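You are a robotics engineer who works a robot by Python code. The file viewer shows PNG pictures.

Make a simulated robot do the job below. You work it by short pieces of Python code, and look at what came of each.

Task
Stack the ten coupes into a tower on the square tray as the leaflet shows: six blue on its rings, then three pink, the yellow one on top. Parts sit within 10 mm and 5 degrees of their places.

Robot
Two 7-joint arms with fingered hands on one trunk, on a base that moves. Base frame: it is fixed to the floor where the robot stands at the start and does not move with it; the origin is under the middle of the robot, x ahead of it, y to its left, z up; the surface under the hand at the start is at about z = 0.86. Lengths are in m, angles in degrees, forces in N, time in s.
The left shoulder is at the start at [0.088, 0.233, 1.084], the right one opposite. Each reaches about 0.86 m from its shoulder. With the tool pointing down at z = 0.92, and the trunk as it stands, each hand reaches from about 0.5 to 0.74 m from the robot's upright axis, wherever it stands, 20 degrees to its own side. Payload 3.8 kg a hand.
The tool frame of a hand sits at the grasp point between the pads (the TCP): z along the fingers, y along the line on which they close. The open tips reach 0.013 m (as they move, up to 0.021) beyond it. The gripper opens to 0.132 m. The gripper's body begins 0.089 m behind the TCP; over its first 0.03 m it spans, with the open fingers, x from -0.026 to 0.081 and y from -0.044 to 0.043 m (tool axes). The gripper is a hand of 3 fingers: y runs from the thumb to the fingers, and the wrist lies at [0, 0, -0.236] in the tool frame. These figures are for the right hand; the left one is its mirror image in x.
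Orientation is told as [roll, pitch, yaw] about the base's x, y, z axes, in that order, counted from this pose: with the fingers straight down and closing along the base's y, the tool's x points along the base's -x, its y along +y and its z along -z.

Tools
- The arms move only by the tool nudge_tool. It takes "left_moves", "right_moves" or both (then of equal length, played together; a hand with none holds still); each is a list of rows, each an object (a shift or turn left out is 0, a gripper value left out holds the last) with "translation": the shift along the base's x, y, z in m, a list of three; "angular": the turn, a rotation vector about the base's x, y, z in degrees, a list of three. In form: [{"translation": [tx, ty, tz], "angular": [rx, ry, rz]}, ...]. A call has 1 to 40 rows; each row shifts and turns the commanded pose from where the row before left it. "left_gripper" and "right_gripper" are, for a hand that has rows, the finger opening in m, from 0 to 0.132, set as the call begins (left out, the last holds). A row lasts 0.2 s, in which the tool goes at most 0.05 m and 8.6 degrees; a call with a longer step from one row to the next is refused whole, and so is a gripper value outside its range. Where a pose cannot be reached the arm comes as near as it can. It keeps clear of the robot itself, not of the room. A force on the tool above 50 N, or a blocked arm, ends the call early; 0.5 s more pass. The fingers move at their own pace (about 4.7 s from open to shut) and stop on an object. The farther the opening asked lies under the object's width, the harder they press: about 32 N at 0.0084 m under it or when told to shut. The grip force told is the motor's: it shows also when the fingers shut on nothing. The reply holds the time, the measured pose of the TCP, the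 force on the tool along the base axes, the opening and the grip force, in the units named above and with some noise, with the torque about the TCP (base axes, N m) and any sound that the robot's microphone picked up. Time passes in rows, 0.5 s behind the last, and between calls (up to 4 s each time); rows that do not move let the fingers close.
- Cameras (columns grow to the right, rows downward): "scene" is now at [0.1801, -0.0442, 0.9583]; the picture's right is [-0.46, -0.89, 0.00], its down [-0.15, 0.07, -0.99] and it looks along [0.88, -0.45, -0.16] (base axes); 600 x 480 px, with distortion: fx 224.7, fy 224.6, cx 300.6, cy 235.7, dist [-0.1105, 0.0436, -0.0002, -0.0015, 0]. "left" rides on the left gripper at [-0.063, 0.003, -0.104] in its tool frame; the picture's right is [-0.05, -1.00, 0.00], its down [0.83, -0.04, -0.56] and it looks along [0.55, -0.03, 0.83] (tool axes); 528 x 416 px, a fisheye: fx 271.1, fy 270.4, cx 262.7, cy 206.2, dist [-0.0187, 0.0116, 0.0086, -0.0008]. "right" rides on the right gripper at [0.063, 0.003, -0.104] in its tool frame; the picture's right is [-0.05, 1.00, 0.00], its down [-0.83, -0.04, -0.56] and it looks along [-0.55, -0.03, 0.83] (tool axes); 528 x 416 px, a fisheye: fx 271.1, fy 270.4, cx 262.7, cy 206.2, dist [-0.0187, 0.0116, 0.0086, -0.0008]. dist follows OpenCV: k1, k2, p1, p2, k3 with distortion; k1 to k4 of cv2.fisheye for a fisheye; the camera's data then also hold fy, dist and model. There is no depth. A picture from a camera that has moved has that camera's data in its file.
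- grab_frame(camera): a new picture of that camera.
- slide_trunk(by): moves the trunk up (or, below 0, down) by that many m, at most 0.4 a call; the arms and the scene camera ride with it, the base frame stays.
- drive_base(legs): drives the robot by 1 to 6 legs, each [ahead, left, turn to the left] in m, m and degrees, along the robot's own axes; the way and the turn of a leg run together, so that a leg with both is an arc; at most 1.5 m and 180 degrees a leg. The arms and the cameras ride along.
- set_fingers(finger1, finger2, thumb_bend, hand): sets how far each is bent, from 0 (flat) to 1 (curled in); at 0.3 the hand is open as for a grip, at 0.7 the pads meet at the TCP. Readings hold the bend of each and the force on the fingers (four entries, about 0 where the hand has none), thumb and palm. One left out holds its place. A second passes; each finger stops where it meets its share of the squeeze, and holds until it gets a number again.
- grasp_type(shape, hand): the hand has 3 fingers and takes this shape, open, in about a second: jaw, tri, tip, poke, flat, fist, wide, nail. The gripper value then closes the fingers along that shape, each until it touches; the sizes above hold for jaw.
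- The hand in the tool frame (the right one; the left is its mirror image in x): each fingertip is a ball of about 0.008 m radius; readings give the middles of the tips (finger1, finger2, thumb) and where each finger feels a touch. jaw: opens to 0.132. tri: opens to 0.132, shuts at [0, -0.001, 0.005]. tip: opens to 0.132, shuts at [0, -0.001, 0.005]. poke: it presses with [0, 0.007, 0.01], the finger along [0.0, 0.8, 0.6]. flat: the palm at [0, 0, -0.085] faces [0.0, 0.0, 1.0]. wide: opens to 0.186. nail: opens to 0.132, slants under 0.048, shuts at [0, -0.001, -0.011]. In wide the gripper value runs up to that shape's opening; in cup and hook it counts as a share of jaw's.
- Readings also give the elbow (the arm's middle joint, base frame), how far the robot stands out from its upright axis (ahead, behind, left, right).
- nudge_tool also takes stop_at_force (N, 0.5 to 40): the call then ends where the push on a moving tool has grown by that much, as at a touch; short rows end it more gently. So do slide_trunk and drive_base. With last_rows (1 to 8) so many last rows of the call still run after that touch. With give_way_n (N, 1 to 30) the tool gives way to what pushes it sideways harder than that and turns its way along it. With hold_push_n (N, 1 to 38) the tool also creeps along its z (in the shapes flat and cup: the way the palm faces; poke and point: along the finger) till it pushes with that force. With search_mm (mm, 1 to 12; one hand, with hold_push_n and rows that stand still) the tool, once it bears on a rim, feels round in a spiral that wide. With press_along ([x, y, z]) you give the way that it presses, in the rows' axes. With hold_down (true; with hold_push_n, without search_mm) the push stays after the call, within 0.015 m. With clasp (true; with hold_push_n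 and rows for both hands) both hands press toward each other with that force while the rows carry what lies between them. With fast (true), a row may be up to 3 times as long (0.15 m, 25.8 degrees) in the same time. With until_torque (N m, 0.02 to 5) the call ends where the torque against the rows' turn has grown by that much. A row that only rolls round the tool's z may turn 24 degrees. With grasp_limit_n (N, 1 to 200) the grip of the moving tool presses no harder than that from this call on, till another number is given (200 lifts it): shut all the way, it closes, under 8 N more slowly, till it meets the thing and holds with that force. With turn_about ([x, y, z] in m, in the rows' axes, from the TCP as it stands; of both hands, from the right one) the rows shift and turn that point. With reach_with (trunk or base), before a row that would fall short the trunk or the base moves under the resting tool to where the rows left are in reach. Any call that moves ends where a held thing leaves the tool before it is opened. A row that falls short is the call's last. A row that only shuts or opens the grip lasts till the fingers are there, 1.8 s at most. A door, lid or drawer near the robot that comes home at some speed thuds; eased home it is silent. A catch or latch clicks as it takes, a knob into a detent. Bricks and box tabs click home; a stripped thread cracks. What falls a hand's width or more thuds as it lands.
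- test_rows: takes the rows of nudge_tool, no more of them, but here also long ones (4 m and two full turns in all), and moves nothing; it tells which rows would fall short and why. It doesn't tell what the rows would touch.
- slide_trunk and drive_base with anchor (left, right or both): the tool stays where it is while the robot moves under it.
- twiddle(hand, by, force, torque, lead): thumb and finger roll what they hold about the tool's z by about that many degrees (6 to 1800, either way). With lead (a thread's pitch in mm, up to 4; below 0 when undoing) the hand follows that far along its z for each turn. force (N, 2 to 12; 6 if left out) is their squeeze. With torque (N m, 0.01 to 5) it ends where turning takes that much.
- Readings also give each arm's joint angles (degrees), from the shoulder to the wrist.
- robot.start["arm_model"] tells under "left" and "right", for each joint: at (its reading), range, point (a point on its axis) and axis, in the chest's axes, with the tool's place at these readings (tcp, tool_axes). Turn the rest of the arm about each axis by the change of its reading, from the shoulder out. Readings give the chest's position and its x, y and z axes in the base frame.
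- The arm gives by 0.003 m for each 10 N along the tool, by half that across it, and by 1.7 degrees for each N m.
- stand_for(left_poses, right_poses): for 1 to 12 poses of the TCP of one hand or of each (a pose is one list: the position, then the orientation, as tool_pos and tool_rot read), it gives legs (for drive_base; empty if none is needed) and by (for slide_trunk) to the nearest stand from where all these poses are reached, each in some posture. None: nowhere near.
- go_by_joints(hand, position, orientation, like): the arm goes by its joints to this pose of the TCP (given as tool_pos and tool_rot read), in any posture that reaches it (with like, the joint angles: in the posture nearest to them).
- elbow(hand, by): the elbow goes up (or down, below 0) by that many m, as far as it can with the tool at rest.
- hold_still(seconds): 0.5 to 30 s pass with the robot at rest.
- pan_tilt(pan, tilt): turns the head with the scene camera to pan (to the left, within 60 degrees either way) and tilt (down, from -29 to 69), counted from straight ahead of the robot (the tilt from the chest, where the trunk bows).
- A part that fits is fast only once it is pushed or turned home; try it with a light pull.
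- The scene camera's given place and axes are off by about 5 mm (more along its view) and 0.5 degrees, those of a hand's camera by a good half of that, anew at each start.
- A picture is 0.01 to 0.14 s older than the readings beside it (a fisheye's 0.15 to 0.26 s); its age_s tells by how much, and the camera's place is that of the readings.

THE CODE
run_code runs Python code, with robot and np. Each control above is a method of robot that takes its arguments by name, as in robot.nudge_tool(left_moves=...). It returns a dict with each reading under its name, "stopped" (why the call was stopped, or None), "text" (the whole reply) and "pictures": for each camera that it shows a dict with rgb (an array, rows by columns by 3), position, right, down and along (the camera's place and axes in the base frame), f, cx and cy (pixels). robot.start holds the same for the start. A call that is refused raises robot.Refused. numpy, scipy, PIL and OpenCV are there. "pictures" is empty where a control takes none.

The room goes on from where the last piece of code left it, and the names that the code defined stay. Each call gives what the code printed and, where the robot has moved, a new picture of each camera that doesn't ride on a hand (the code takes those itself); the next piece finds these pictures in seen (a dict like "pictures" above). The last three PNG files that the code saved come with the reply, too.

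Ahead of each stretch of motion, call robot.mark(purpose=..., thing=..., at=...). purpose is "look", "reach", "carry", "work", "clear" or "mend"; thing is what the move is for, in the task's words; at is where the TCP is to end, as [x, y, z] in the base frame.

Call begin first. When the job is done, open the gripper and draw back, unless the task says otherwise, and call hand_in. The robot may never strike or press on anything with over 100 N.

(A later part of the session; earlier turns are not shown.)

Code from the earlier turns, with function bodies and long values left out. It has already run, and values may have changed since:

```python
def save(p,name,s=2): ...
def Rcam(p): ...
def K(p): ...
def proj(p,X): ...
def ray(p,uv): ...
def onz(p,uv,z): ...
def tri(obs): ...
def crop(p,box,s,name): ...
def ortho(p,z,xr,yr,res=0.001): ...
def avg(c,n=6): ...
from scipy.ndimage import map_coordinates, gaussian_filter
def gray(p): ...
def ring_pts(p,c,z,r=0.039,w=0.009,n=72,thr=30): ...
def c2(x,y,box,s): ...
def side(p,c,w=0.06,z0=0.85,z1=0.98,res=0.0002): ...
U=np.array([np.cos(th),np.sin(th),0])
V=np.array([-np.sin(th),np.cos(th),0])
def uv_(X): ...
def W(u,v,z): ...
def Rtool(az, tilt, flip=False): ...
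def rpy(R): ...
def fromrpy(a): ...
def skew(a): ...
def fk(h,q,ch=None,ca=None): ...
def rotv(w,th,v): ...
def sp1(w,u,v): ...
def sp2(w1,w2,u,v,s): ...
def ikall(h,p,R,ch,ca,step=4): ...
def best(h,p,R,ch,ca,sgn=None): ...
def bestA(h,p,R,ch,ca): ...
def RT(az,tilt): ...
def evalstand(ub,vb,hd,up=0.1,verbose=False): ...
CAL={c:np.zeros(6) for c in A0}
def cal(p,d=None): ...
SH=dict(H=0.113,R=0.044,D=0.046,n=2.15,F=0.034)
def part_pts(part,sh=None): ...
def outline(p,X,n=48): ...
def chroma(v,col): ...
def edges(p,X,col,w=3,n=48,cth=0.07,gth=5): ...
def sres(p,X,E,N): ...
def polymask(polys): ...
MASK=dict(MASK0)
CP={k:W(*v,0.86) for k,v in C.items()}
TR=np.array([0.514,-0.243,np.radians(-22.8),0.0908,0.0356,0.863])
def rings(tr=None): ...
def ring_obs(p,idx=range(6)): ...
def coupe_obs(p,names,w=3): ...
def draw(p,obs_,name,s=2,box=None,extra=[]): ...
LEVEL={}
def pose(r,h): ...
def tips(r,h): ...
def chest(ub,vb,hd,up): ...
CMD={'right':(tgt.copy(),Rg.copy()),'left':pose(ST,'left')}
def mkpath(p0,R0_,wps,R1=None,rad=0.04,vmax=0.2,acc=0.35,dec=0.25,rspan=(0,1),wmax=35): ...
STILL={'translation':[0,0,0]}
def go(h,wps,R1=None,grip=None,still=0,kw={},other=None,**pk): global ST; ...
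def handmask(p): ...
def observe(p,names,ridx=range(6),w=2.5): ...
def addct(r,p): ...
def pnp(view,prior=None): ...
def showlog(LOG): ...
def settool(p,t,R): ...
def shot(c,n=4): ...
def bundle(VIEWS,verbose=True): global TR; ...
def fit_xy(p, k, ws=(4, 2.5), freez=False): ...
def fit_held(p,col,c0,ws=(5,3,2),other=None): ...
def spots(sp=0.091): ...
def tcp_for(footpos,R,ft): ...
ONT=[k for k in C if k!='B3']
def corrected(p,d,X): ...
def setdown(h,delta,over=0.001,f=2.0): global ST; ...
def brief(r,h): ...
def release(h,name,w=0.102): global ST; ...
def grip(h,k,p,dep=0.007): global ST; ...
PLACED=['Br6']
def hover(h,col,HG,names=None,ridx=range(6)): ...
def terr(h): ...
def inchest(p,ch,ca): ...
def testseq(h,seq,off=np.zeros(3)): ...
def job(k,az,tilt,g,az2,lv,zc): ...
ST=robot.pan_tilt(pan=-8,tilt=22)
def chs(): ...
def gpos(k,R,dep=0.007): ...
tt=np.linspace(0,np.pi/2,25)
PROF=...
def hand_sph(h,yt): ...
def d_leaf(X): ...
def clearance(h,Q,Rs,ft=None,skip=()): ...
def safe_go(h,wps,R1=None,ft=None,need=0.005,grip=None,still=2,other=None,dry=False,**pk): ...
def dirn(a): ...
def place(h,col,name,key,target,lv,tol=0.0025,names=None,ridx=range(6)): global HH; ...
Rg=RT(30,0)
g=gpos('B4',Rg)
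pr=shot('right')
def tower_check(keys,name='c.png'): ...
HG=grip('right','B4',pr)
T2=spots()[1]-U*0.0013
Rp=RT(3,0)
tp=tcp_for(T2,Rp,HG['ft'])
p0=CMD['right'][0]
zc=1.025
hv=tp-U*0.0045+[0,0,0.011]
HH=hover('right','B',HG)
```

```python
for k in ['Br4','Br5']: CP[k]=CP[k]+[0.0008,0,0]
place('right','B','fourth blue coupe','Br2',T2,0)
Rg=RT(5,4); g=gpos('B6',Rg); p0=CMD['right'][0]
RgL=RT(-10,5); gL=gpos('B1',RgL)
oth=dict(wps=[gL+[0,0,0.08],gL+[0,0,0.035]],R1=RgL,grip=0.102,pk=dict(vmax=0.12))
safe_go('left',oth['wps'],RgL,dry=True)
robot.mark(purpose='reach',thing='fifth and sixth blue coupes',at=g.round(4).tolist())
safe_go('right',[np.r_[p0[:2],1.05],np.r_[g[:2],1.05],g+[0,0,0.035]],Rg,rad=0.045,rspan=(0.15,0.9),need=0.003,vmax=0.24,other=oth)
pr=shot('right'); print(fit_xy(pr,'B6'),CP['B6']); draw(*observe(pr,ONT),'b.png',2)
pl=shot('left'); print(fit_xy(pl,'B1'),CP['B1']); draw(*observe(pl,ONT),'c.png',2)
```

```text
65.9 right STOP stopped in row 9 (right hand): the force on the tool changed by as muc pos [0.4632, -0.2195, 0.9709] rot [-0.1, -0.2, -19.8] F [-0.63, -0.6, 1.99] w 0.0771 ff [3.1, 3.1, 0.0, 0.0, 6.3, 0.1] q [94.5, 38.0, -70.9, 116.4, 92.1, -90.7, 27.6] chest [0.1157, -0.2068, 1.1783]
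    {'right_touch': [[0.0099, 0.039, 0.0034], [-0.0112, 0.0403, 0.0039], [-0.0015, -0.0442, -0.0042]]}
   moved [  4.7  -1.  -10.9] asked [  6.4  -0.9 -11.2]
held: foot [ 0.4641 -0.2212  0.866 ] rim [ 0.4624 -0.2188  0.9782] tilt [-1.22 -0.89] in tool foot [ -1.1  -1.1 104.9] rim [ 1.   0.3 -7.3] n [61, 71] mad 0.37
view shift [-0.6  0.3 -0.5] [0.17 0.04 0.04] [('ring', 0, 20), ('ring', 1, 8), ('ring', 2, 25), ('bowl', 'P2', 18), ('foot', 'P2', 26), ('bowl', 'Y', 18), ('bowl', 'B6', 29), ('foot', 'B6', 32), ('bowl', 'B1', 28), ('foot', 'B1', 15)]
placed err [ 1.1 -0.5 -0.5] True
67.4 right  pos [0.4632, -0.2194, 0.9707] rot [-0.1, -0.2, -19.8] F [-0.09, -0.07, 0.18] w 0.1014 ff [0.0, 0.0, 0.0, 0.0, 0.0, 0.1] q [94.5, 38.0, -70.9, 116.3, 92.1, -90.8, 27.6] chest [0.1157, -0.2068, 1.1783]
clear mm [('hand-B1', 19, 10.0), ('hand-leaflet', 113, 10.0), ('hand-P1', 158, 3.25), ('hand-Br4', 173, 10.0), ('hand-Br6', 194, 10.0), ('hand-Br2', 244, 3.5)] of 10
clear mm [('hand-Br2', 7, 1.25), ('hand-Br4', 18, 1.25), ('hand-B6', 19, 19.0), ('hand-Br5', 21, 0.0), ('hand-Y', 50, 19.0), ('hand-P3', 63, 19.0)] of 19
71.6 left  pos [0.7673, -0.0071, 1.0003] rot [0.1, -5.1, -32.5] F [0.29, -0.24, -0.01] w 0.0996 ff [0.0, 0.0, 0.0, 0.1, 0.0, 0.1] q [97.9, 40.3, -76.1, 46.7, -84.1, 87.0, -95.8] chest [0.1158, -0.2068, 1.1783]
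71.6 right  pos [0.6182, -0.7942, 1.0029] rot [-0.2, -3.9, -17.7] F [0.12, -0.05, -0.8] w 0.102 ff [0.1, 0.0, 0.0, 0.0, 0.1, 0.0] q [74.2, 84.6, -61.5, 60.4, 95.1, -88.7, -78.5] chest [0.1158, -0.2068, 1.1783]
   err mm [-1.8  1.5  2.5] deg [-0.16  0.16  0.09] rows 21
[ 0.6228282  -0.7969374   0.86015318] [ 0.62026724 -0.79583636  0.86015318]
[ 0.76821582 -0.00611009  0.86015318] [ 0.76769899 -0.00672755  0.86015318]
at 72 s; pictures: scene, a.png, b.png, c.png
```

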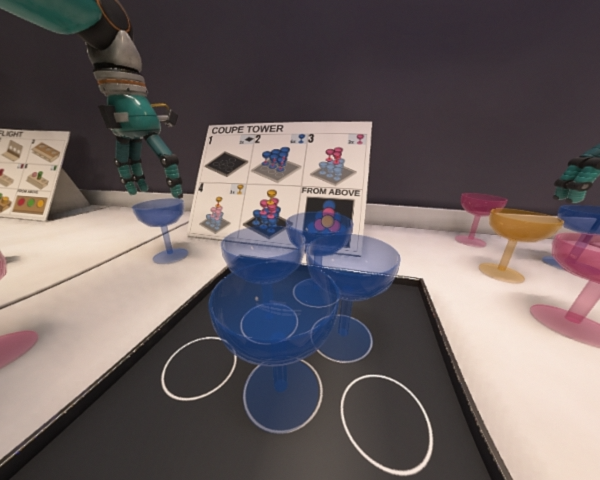

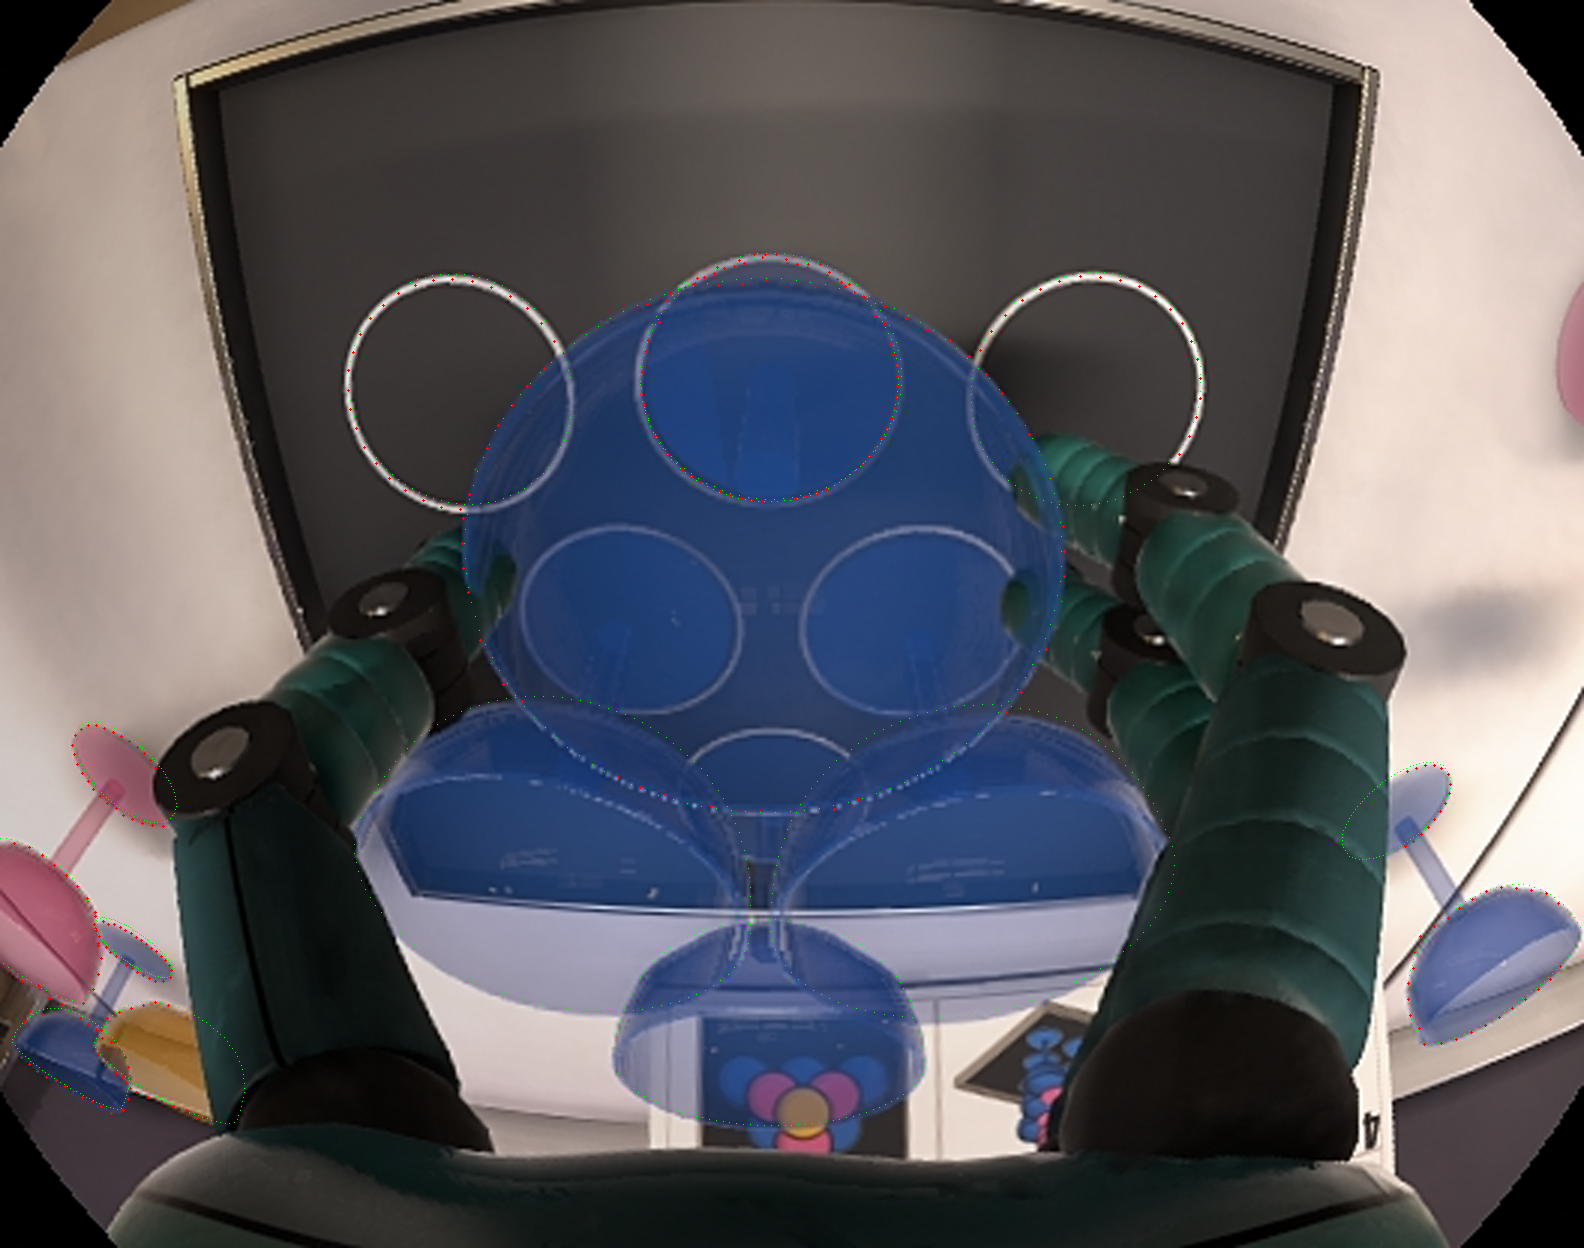

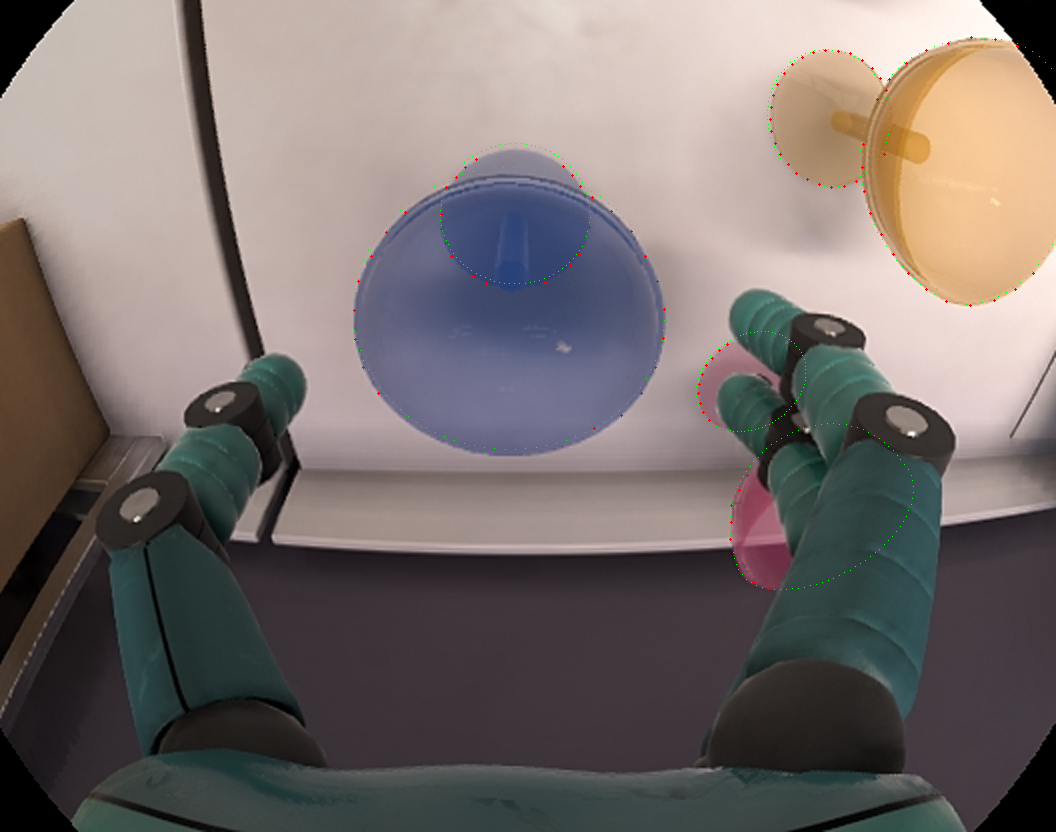

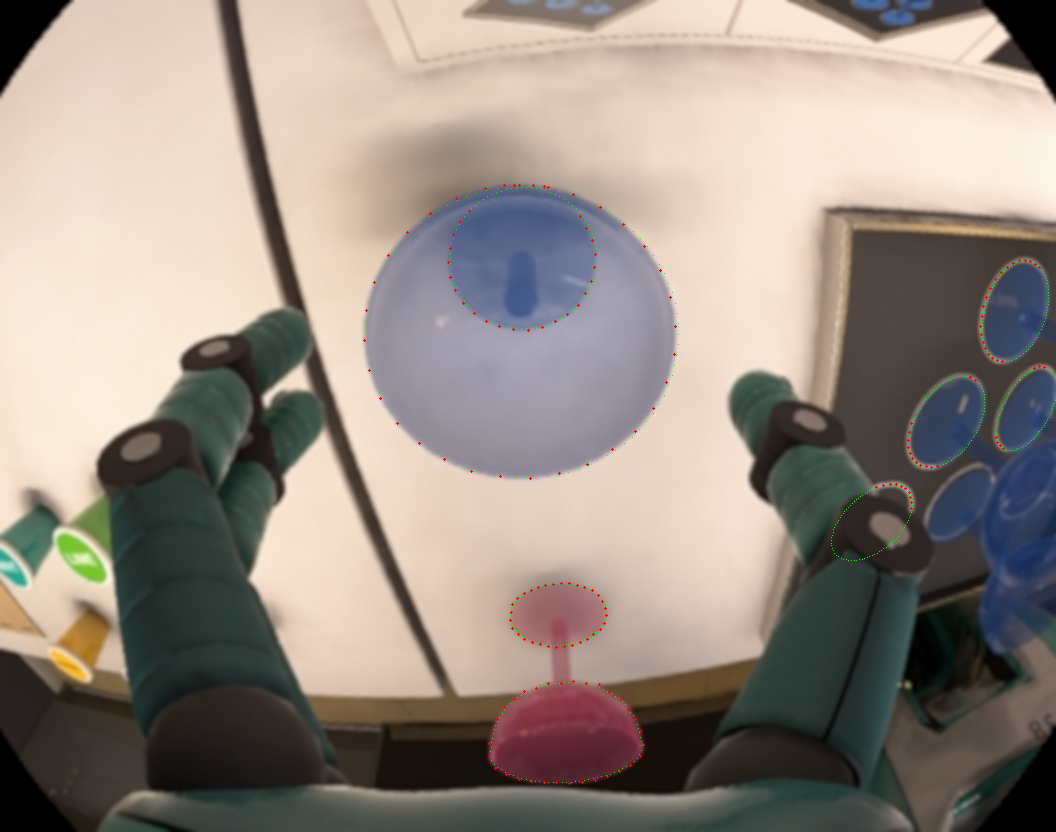

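```python
def grip(h,k,p,dep=0.007):
    global ST
    c=fit_xy(p,k,ws=(6,4,2.5)); t,R=p['tool']
    g=c+[0,0,SH['H']-dep-0.0045]-R[:,2]*0.0045
    d=g-t+0.5*(t-CMD[h][0]); print('down',d.round(4)); assert np.linalg.norm(d)<0.07
    go(h,[CMD[h][0]+d])
    ST=robot.nudge_tool(**{h+'_moves':[STILL]*2,h+'_gripper':0.0},grasp_limit_n=6); brief(ST,h)
    ff=ST[h+'_finger forces']
    pp=shot(h); Hh=fit_held(pp,k[0],c); globals()['HG']=Hh
    assert 0.072<ST[h+'_gripper_width']<0.085 and ff[0]>1.2 and ff[1]>1.2 and ff[4]>4 and np.linalg.norm(Hh['tilt'])<2.5
    return Hh
o=tower_check(PLACED)
CP['Br2']=(CP['Br2']+o['Br2'])/2
print({k:((CP[k]-rings()[int(k[-1])-1])*1000).round(1)[:2] for k in PLACED})
def nest(a,b,near,D=0.0915):
    a=CP[a];b=CP[b]; m=(a+b)/2; e=b-a; n=np.array([-e[1],e[0],0])/np.linalg.norm(e); hgt=np.sqrt(D*D-e@e/4)
    return min([m+n*hgt,m-n*hgt],key=lambda x:np.linalg.norm(x-near))
T3=nest('Br2','Br5',rings()[2]); T1=nest('Br2','Br4',rings()[0]); print((T3-rings()[2])*1000,(T1-rings()[0])*1000)
robot.mark(purpose='reach',thing='fifth blue coupe',at=g.round(4).tolist())
HG=grip('right','B6',pr); ONT.remove('B6')
Rp=RT(62,4); tp=tcp_for(T3,Rp,HG['ft'])
robot.mark(purpose='carry',thing='fifth blue coupe',at=tp.round(4).tolist())
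p0=CMD['right'][0]; hv=tp-dirn(60)*0.0045+[0,0,0.011]
safe_go('right',[np.r_[p0[:2],1.108],W(0.60,-0.24,1.108),np.r_[hv[:2],1.05],hv],Rp,HG['ft'],rad=[0.06,0.07,0.045],rspan=(0.2,0.85),vmax=0.22)
HH=hover('right','B',HG); print((T3-HH['fw'])*1000)
```

```text
Br6 vs map [ 1.1 -0.3]
Br4 vs map [ 0.3 -0.2]
Br5 vs map [1.4 0.2]
Br2 vs map [0.4 0.2]
{'Br6': array([0., 0.]), 'Br4': array([0.7, 0.3]), 'Br5': array([-1.5, -0.8]), 'Br2': array([-1.4,  1.6])}
[-3.58329126  0.36797773  0.        ] [0.74659844 2.72817158 0.        ]
down [ 0.0034 -0.0018 -0.0363]
72.8 right  pos [0.6212, -0.7968, 0.9655] rot [-0.2, -3.9, -17.8] F [-1.0, 0.4, -0.1] w 0.102 ff [0.1, 0.1, 0.1, 0.1, 0.1, 0.1] q [70.2, 83.0, -61.5, 60.0, 95.1, -84.4, -78.6] chest [0.1158, -0.2068, 1.1783]
   err mm [-2.2  0.8  1.4] deg [-0.16  0.16 -0.01] rows 4
74.6 right  pos [0.6212, -0.7968, 0.9655] rot [-0.2, -3.9, -17.8] F [-0.19, -0.02, 0.13] w 0.0769 ff [2.8, 2.7, 0.1, 0.0, 5.6, 0.0] q [70.2, 83.0, -61.5, 60.0, 95.1, -84.4, -78.6] chest [0.1157, -0.2068, 1.1783]
    {'right_touch': [[0.0102, 0.0381, 0.0038], [-0.0105, 0.0393, 0.0037], [-0.0008, -0.0437, -0.0041]]}
held: foot [ 0.6231 -0.7981  0.8612] rim [ 0.6225 -0.7975  0.9734] tilt [-0.27 -0.3 ] in tool foot [  4.9  -0.3 104.2] rim [-2.  -0.3 -7.8] n [69, 64] mad 0.25
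clear mm [('held-Br5', 9, 20.0), ('held-Br2', 9, 20.0), ('held-trayrim', 24, 19.25), ('hand-Br2', 24, 19.75), ('hand-Br5', 31, 19.75), ('held-P2', 31, 11.25)] of 20
79.1 right  pos [0.4175, -0.3052, 0.983] rot [0.0, -4.0, 39.3] F [0.11, -0.11, -0.75] w 0.077 ff [3.3, 3.5, 0.1, 0.0, 6.5, 0.1] q [88.6, 55.7, -65.0, 137.9, 91.9, -89.7, -28.2] chest [0.1158, -0.2068, 1.1782]
    {'right_touch': [[0.0102, 0.0386, 0.0039], [-0.0113, 0.04, 0.0042], [-0.0005, -0.0445, -0.0041]]}
   err mm [-2.3  1.8  1.8] deg [0.  0.  0.1] rows 22
held: foot [ 0.4192 -0.3031  0.8779] rim [ 0.4185 -0.3041  0.9901] tilt [ 0.51 -0.37] in tool foot [  4.7   0.6 105.1] rim [-1.9  0.3 -7. ] n [57, 65] mad 0.42
view shift [-0.8 -0.3 -0. ] [ 0.03  0.   -0.05] [('bowl', 'B1', 13), ('foot', 'B1', 32)]
[  7.08455679   0.52220489 -11.97992023]
at 79 s; pictures: scene, c.png, a.png, b.png
```

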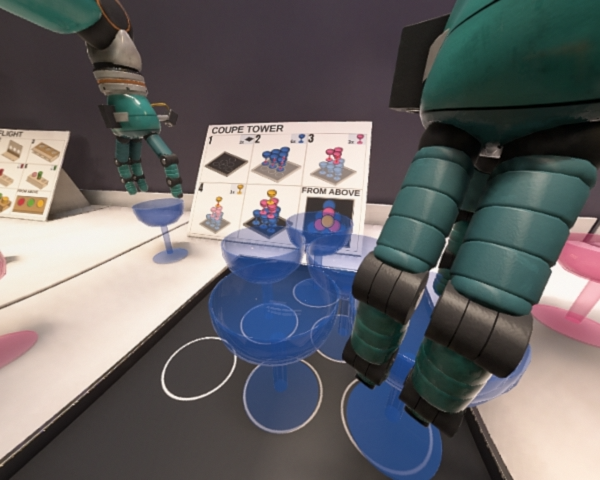

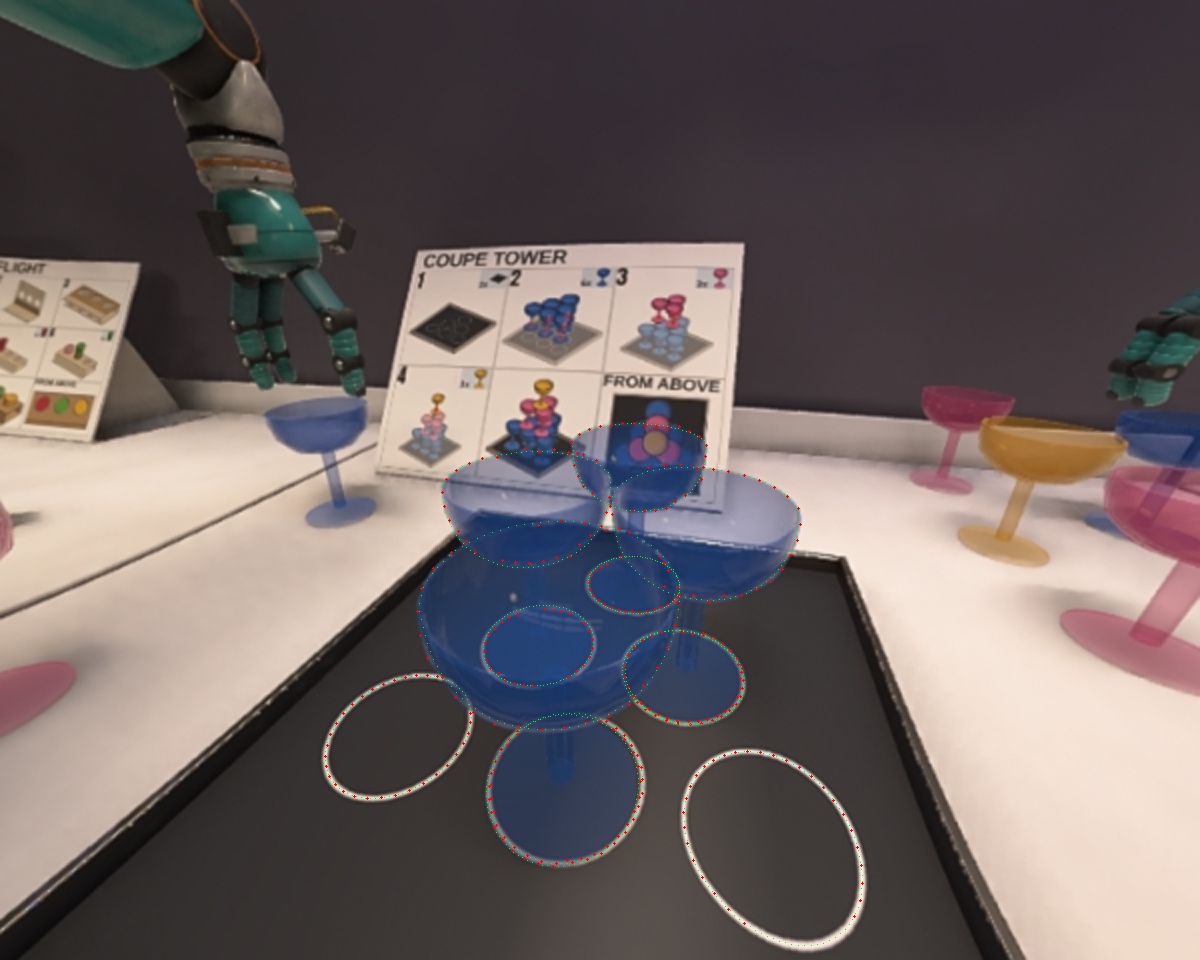

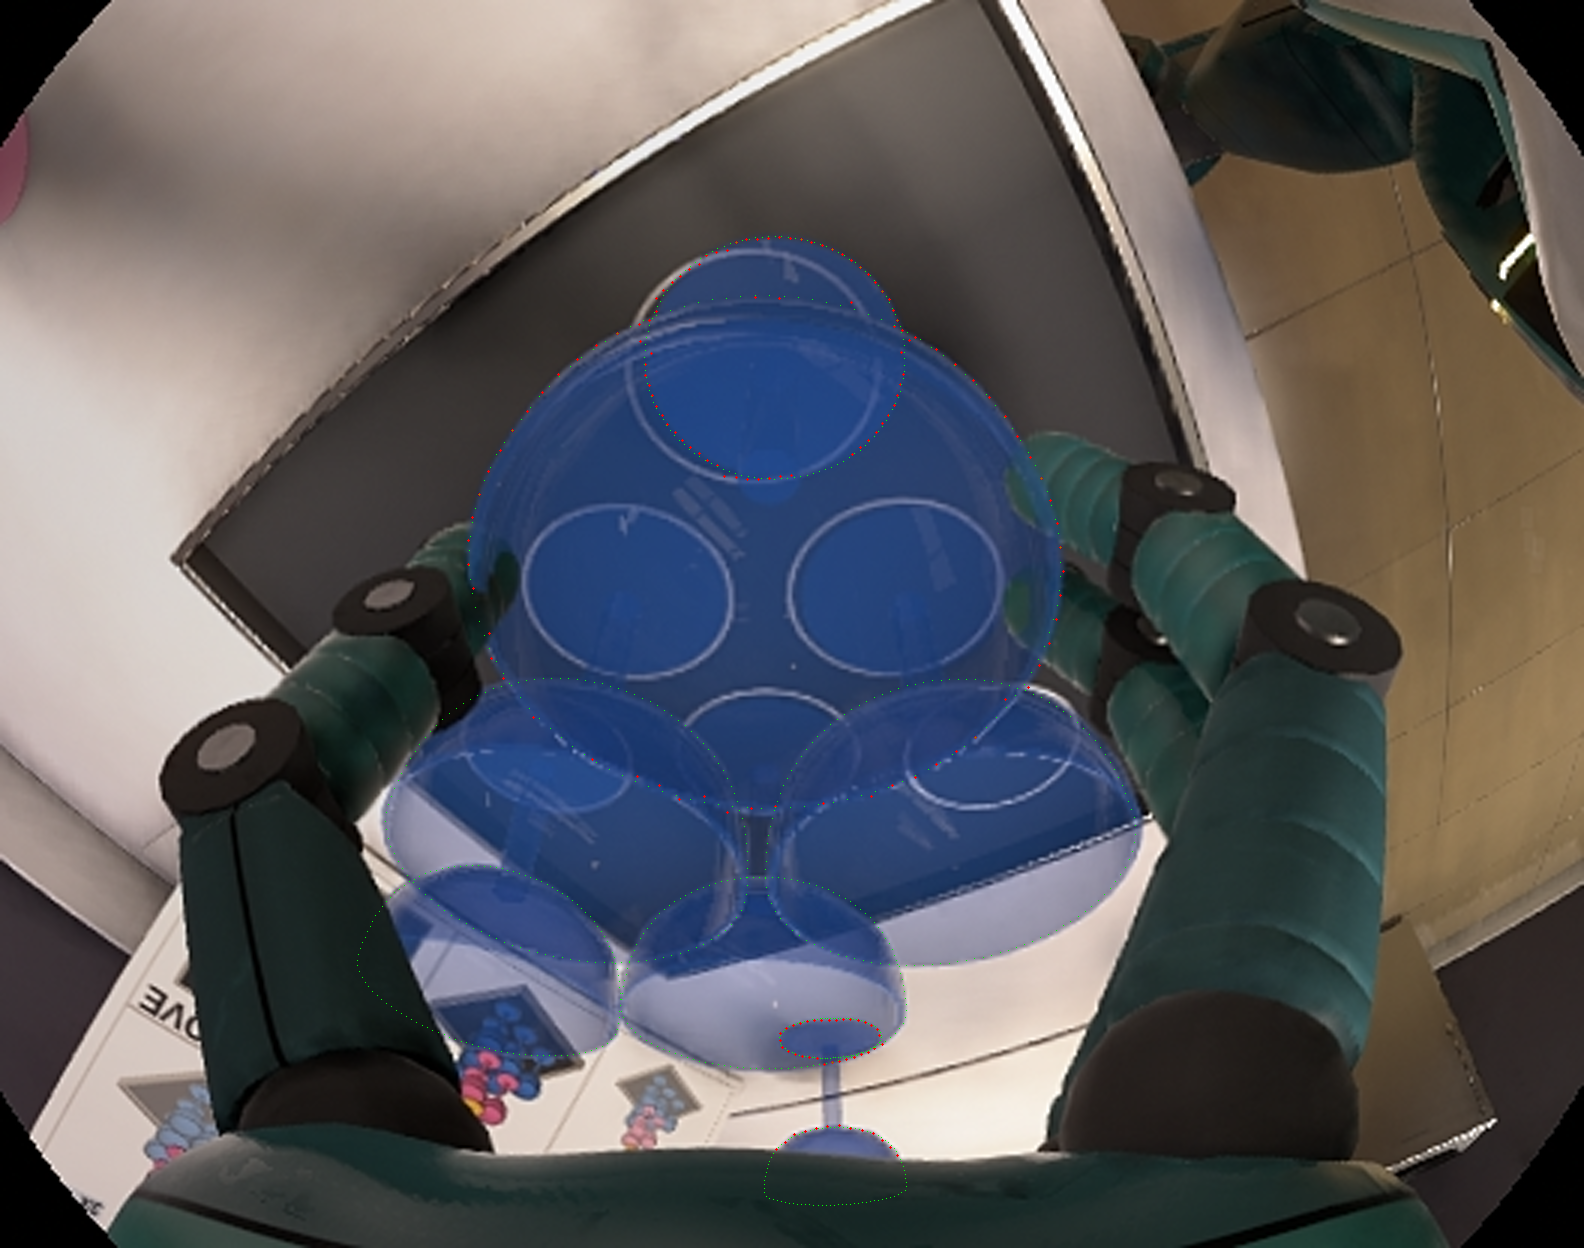

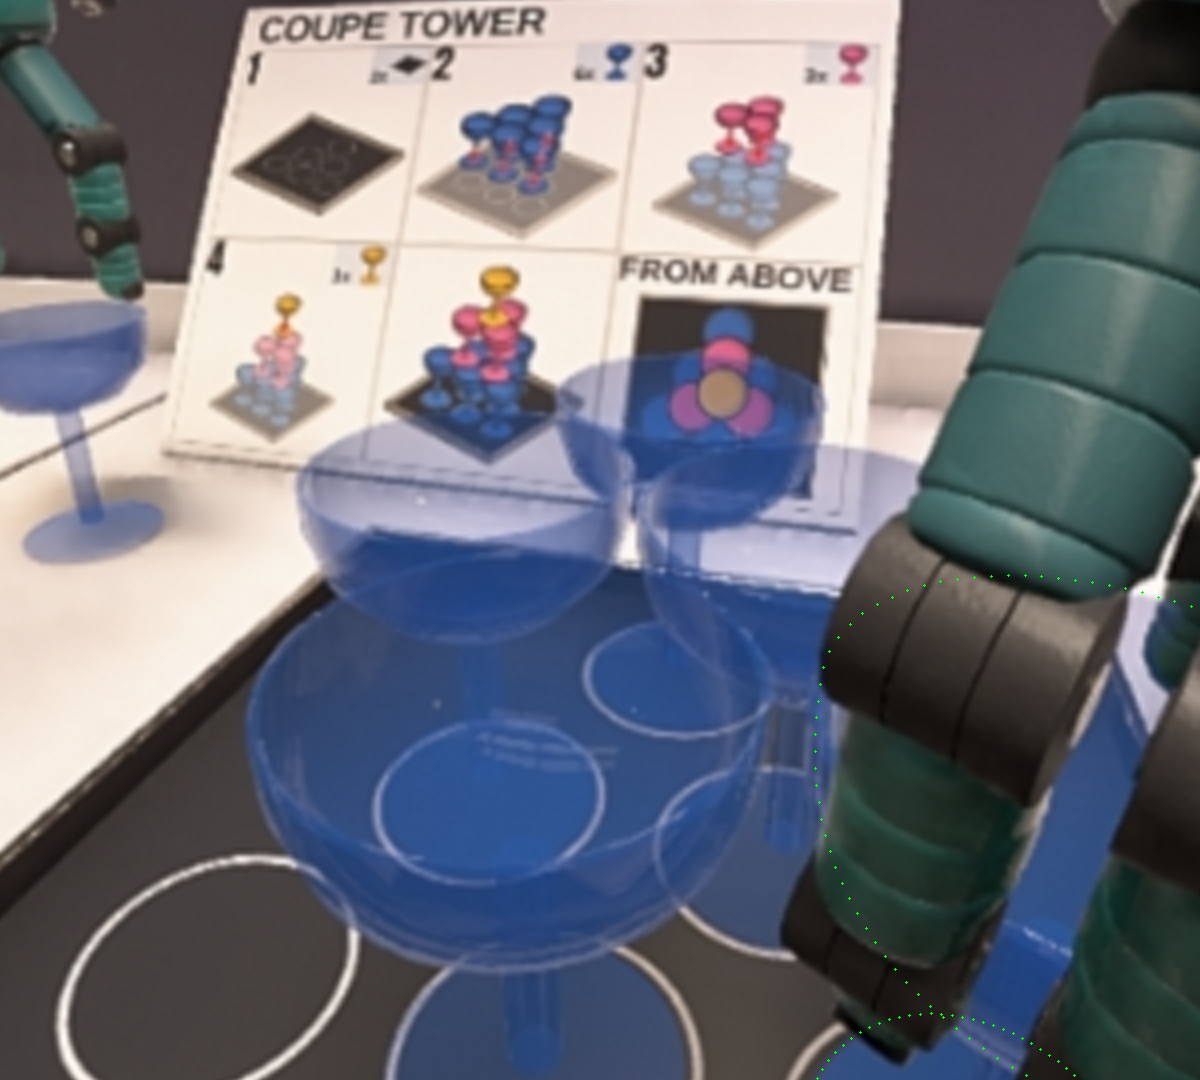

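```python
def ring_pts(p,c,z,r=0.039,w=0.009,n=72,thr=22):
    g=np.asarray(p['rgb'],float)[...,:2]@[0.6,0.4]; out=[]
    for a in np.linspace(0,2*np.pi,n,endpoint=False):
        rs=np.linspace(r-w,r+w,61)
        X=np.stack([c[0]+rs*np.cos(a),c[1]+rs*np.sin(a),np.full_like(rs,z)],1)
        uv=proj(p,X)
        if uv.min()<2 or uv[:,0].max()>g.shape[1]-3 or uv[:,1].max()>g.shape[0]-3: continue
        v=map_coordinates(g,[uv[:,1],uv[:,0]],order=1)
        i=v.argmax()
        if i<10 or i>50 or v[i]-max(v[0],v[-1])<thr: continue
        ww=np.clip(v-(v[i]+max(v[0],v[-1]))/2,0,None)
        out.append((uv*ww[:,None]).sum(0)/ww.sum())
    return np.array(out)
CMD['right']=(CMD['right'][0]+[-0.002,0.0013,0.0017],CMD['right'][1])
CP['Br5']=CP['Br5']+[0.0007,0,0]
T3=rings()[2]+[-0.0026,-0.0003,0]
HH=hover('right','B',HG); print((T3-HH['fw'])*1000)
```

```text
held: foot [ 0.4192 -0.3031  0.8778] rim [ 0.4184 -0.3041  0.99  ] tilt [ 0.53 -0.37] in tool foot [  4.7   0.6 105.1] rim [-1.9  0.3 -6.9] n [57, 65] mad 0.44
view shift [ 0.8  0.8 -1.1] [0.   0.07 0.07] [('ring', 0, 23), ('ring', 1, 30), ('ring', 2, 26), ('ring', 3, 13), ('ring', 4, 28), ('bowl', 'B1', 13), ('foot', 'B1', 32)]
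[  6.6212469   -1.6594796  -10.88013188]
at 79 s; pictures: a.png, b.png
```

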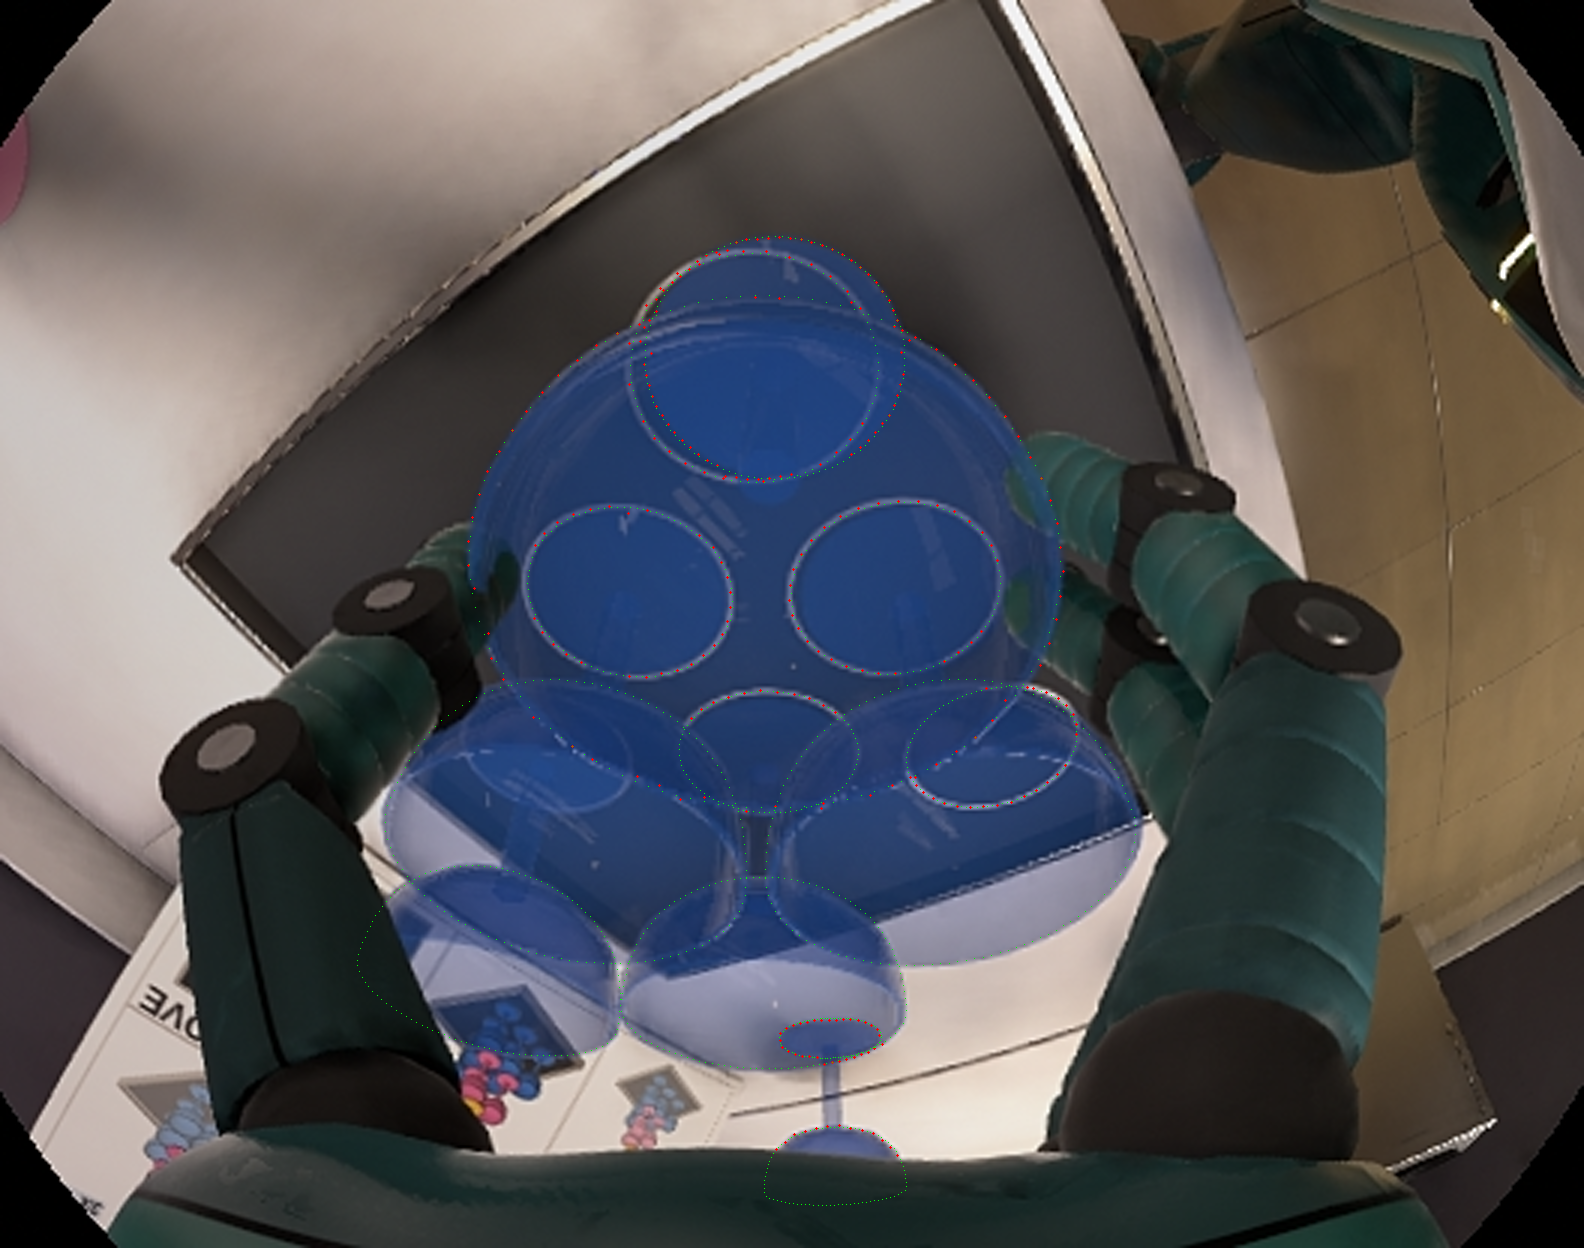

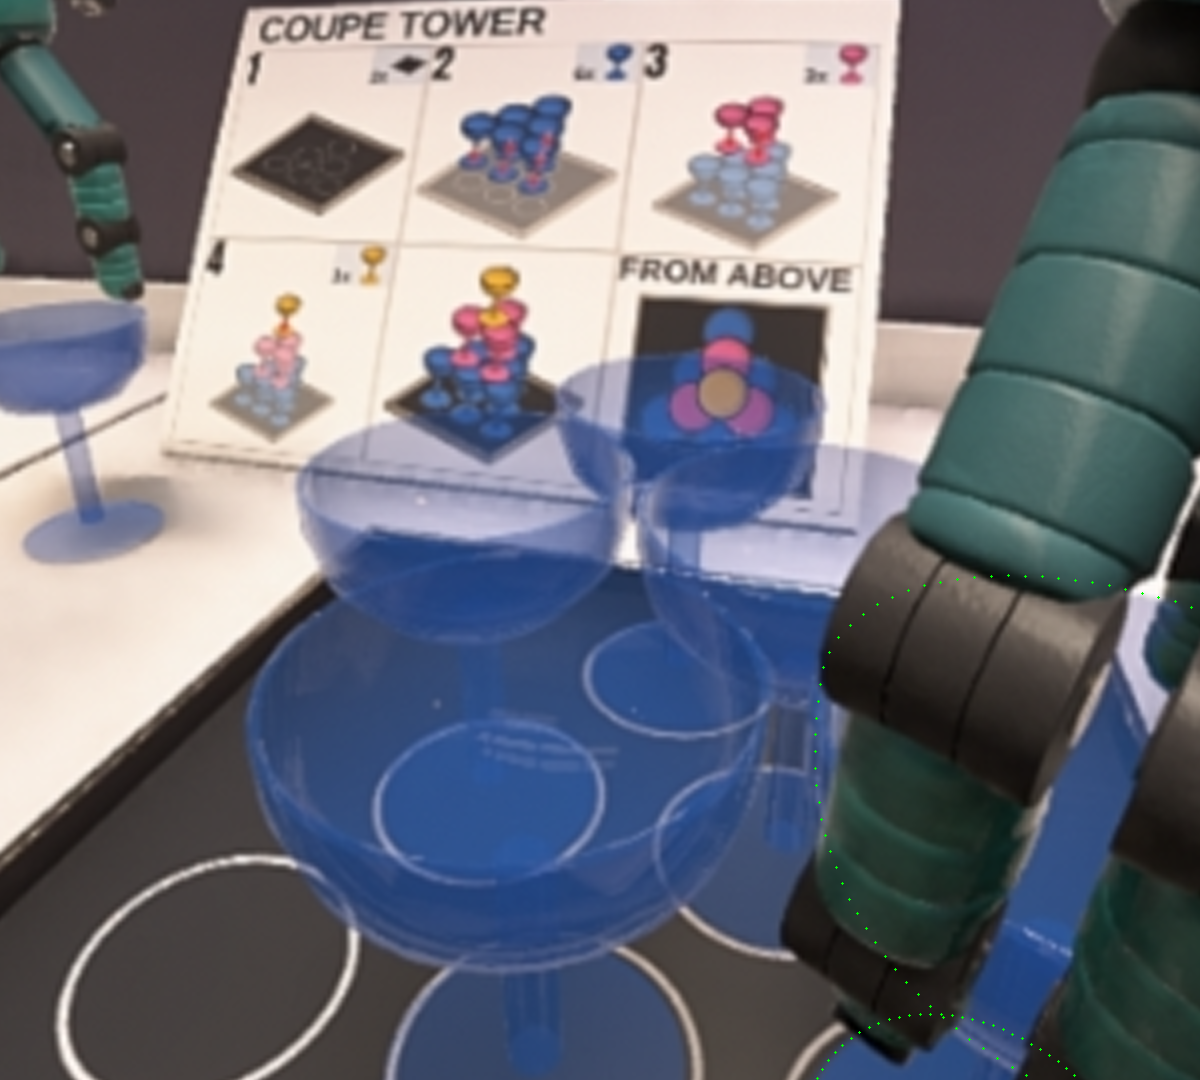

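```python
place('right','B','fifth blue coupe','Br3',T3,0)
CMD['right']=(pose(ST,'right')[0],CMD['right'][1])
Rg=RT(3,12); g=gpos('P3',Rg); p0=CMD['right'][0]
robot.mark(purpose='reach',thing='first pink coupe',at=g.round(4).tolist())
safe_go('right',[np.r_[p0[:2],1.05],np.r_[g[:2],1.04],g+[0,0,0.035]],Rg,rad=0.045,rspan=(0.15,0.9),need=0.003,vmax=0.24)
o=tower_check(PLACED)
print({k:((o[k]-rings()[int(k[-1])-1])*1000).round(1)[:2] for k in PLACED})
```

```text
81.1 right STOP stopped in row 7 (right hand): the force on the tool changed by as muc pos [0.4234, -0.3066, 0.9713] rot [0.0, -3.9, 39.3] F [0.5, -0.5, 0.0] w 0.077 ff [3.4, 3.5, 0.1, 0.0, 6.1, 0.0] q [87.2, 55.7, -66.1, 137.1, 89.8, -89.2, -29.5] chest [0.1158, -0.2068, 1.1782]
    {'right_touch': [[0.0092, 0.0383, 0.0039], [-0.0111, 0.0397, 0.0037], [-0.0013, -0.0442, -0.004]]}
   moved [  5.9  -1.4 -11.7] asked [  6.4  -1.2 -10.9]
held: foot [ 0.427  -0.3047  0.8667] rim [ 0.4242 -0.3053  0.9789] tilt [ 0.3  -1.41] in tool foot [  3.2  -0.8 104.6] rim [-2.   0.5 -7.5] n [59, 72] mad 0.45
view shift [ 0.5  0.2 -0.7] [-0.11  0.1   0.01] [('ring', 0, 25), ('ring', 1, 25), ('ring', 2, 29), ('ring', 3, 15), ('ring', 4, 32), ('ring', 5, 7), ('bowl', 'B1', 8), ('foot', 'B1', 32)]
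placed err [ 1.2 -0.3  0.3] True
82.5 right  pos [0.4234, -0.3067, 0.9712] rot [0.0, -3.9, 39.3] F [0.17, -0.04, 0.05] w 0.1026 ff [0.0, 0.0, 0.1, 0.0, 0.0, 0.0] q [87.1, 55.8, -66.1, 137.2, 89.8, -89.1, -29.5] chest [0.1159, -0.2068, 1.1782]
clear mm [('hand-Br3', 8, 0.75), ('hand-P3', 18, 17.0), ('hand-Br2', 22, 0.75), ('hand-Br5', 29, 1.25), ('hand-wall', 53, 17.0), ('hand-Y', 57, 11.5)] of 17
86.4 right  pos [0.7555, -0.702, 1.0016] rot [0.2, -12.2, -19.6] F [0.28, -0.42, 0.12] w 0.1026 ff [0.0, 0.1, 0.0, 0.0, 0.0, 0.0] q [85.1, 61.7, -61.4, 41.4, 82.8, -84.2, -72.6] chest [0.1158, -0.2062, 1.1774]
   err mm [ 1.8 -0.5  1.3] deg [ 0.12 -0.25  0.24] rows 19
Br6 vs map [ 0.9 -0.3]
Br4 vs map [ 0.2 -0.2]
Br5 vs map [0.9 0.4]
Br2 vs map [ 0.3 -0. ]
Br3 vs map [-0.4 -0.4]
{'Br6': array([ 0.9, -0.3]), 'Br4': array([0.9, 0.1]), 'Br5': array([ 0.1, -0.4]), 'Br2': array([-1.1,  1.5]), 'Br3': array([-3.3, -1.4])}
at 86 s; pictures: scene, a.png, b.png, c.png
```

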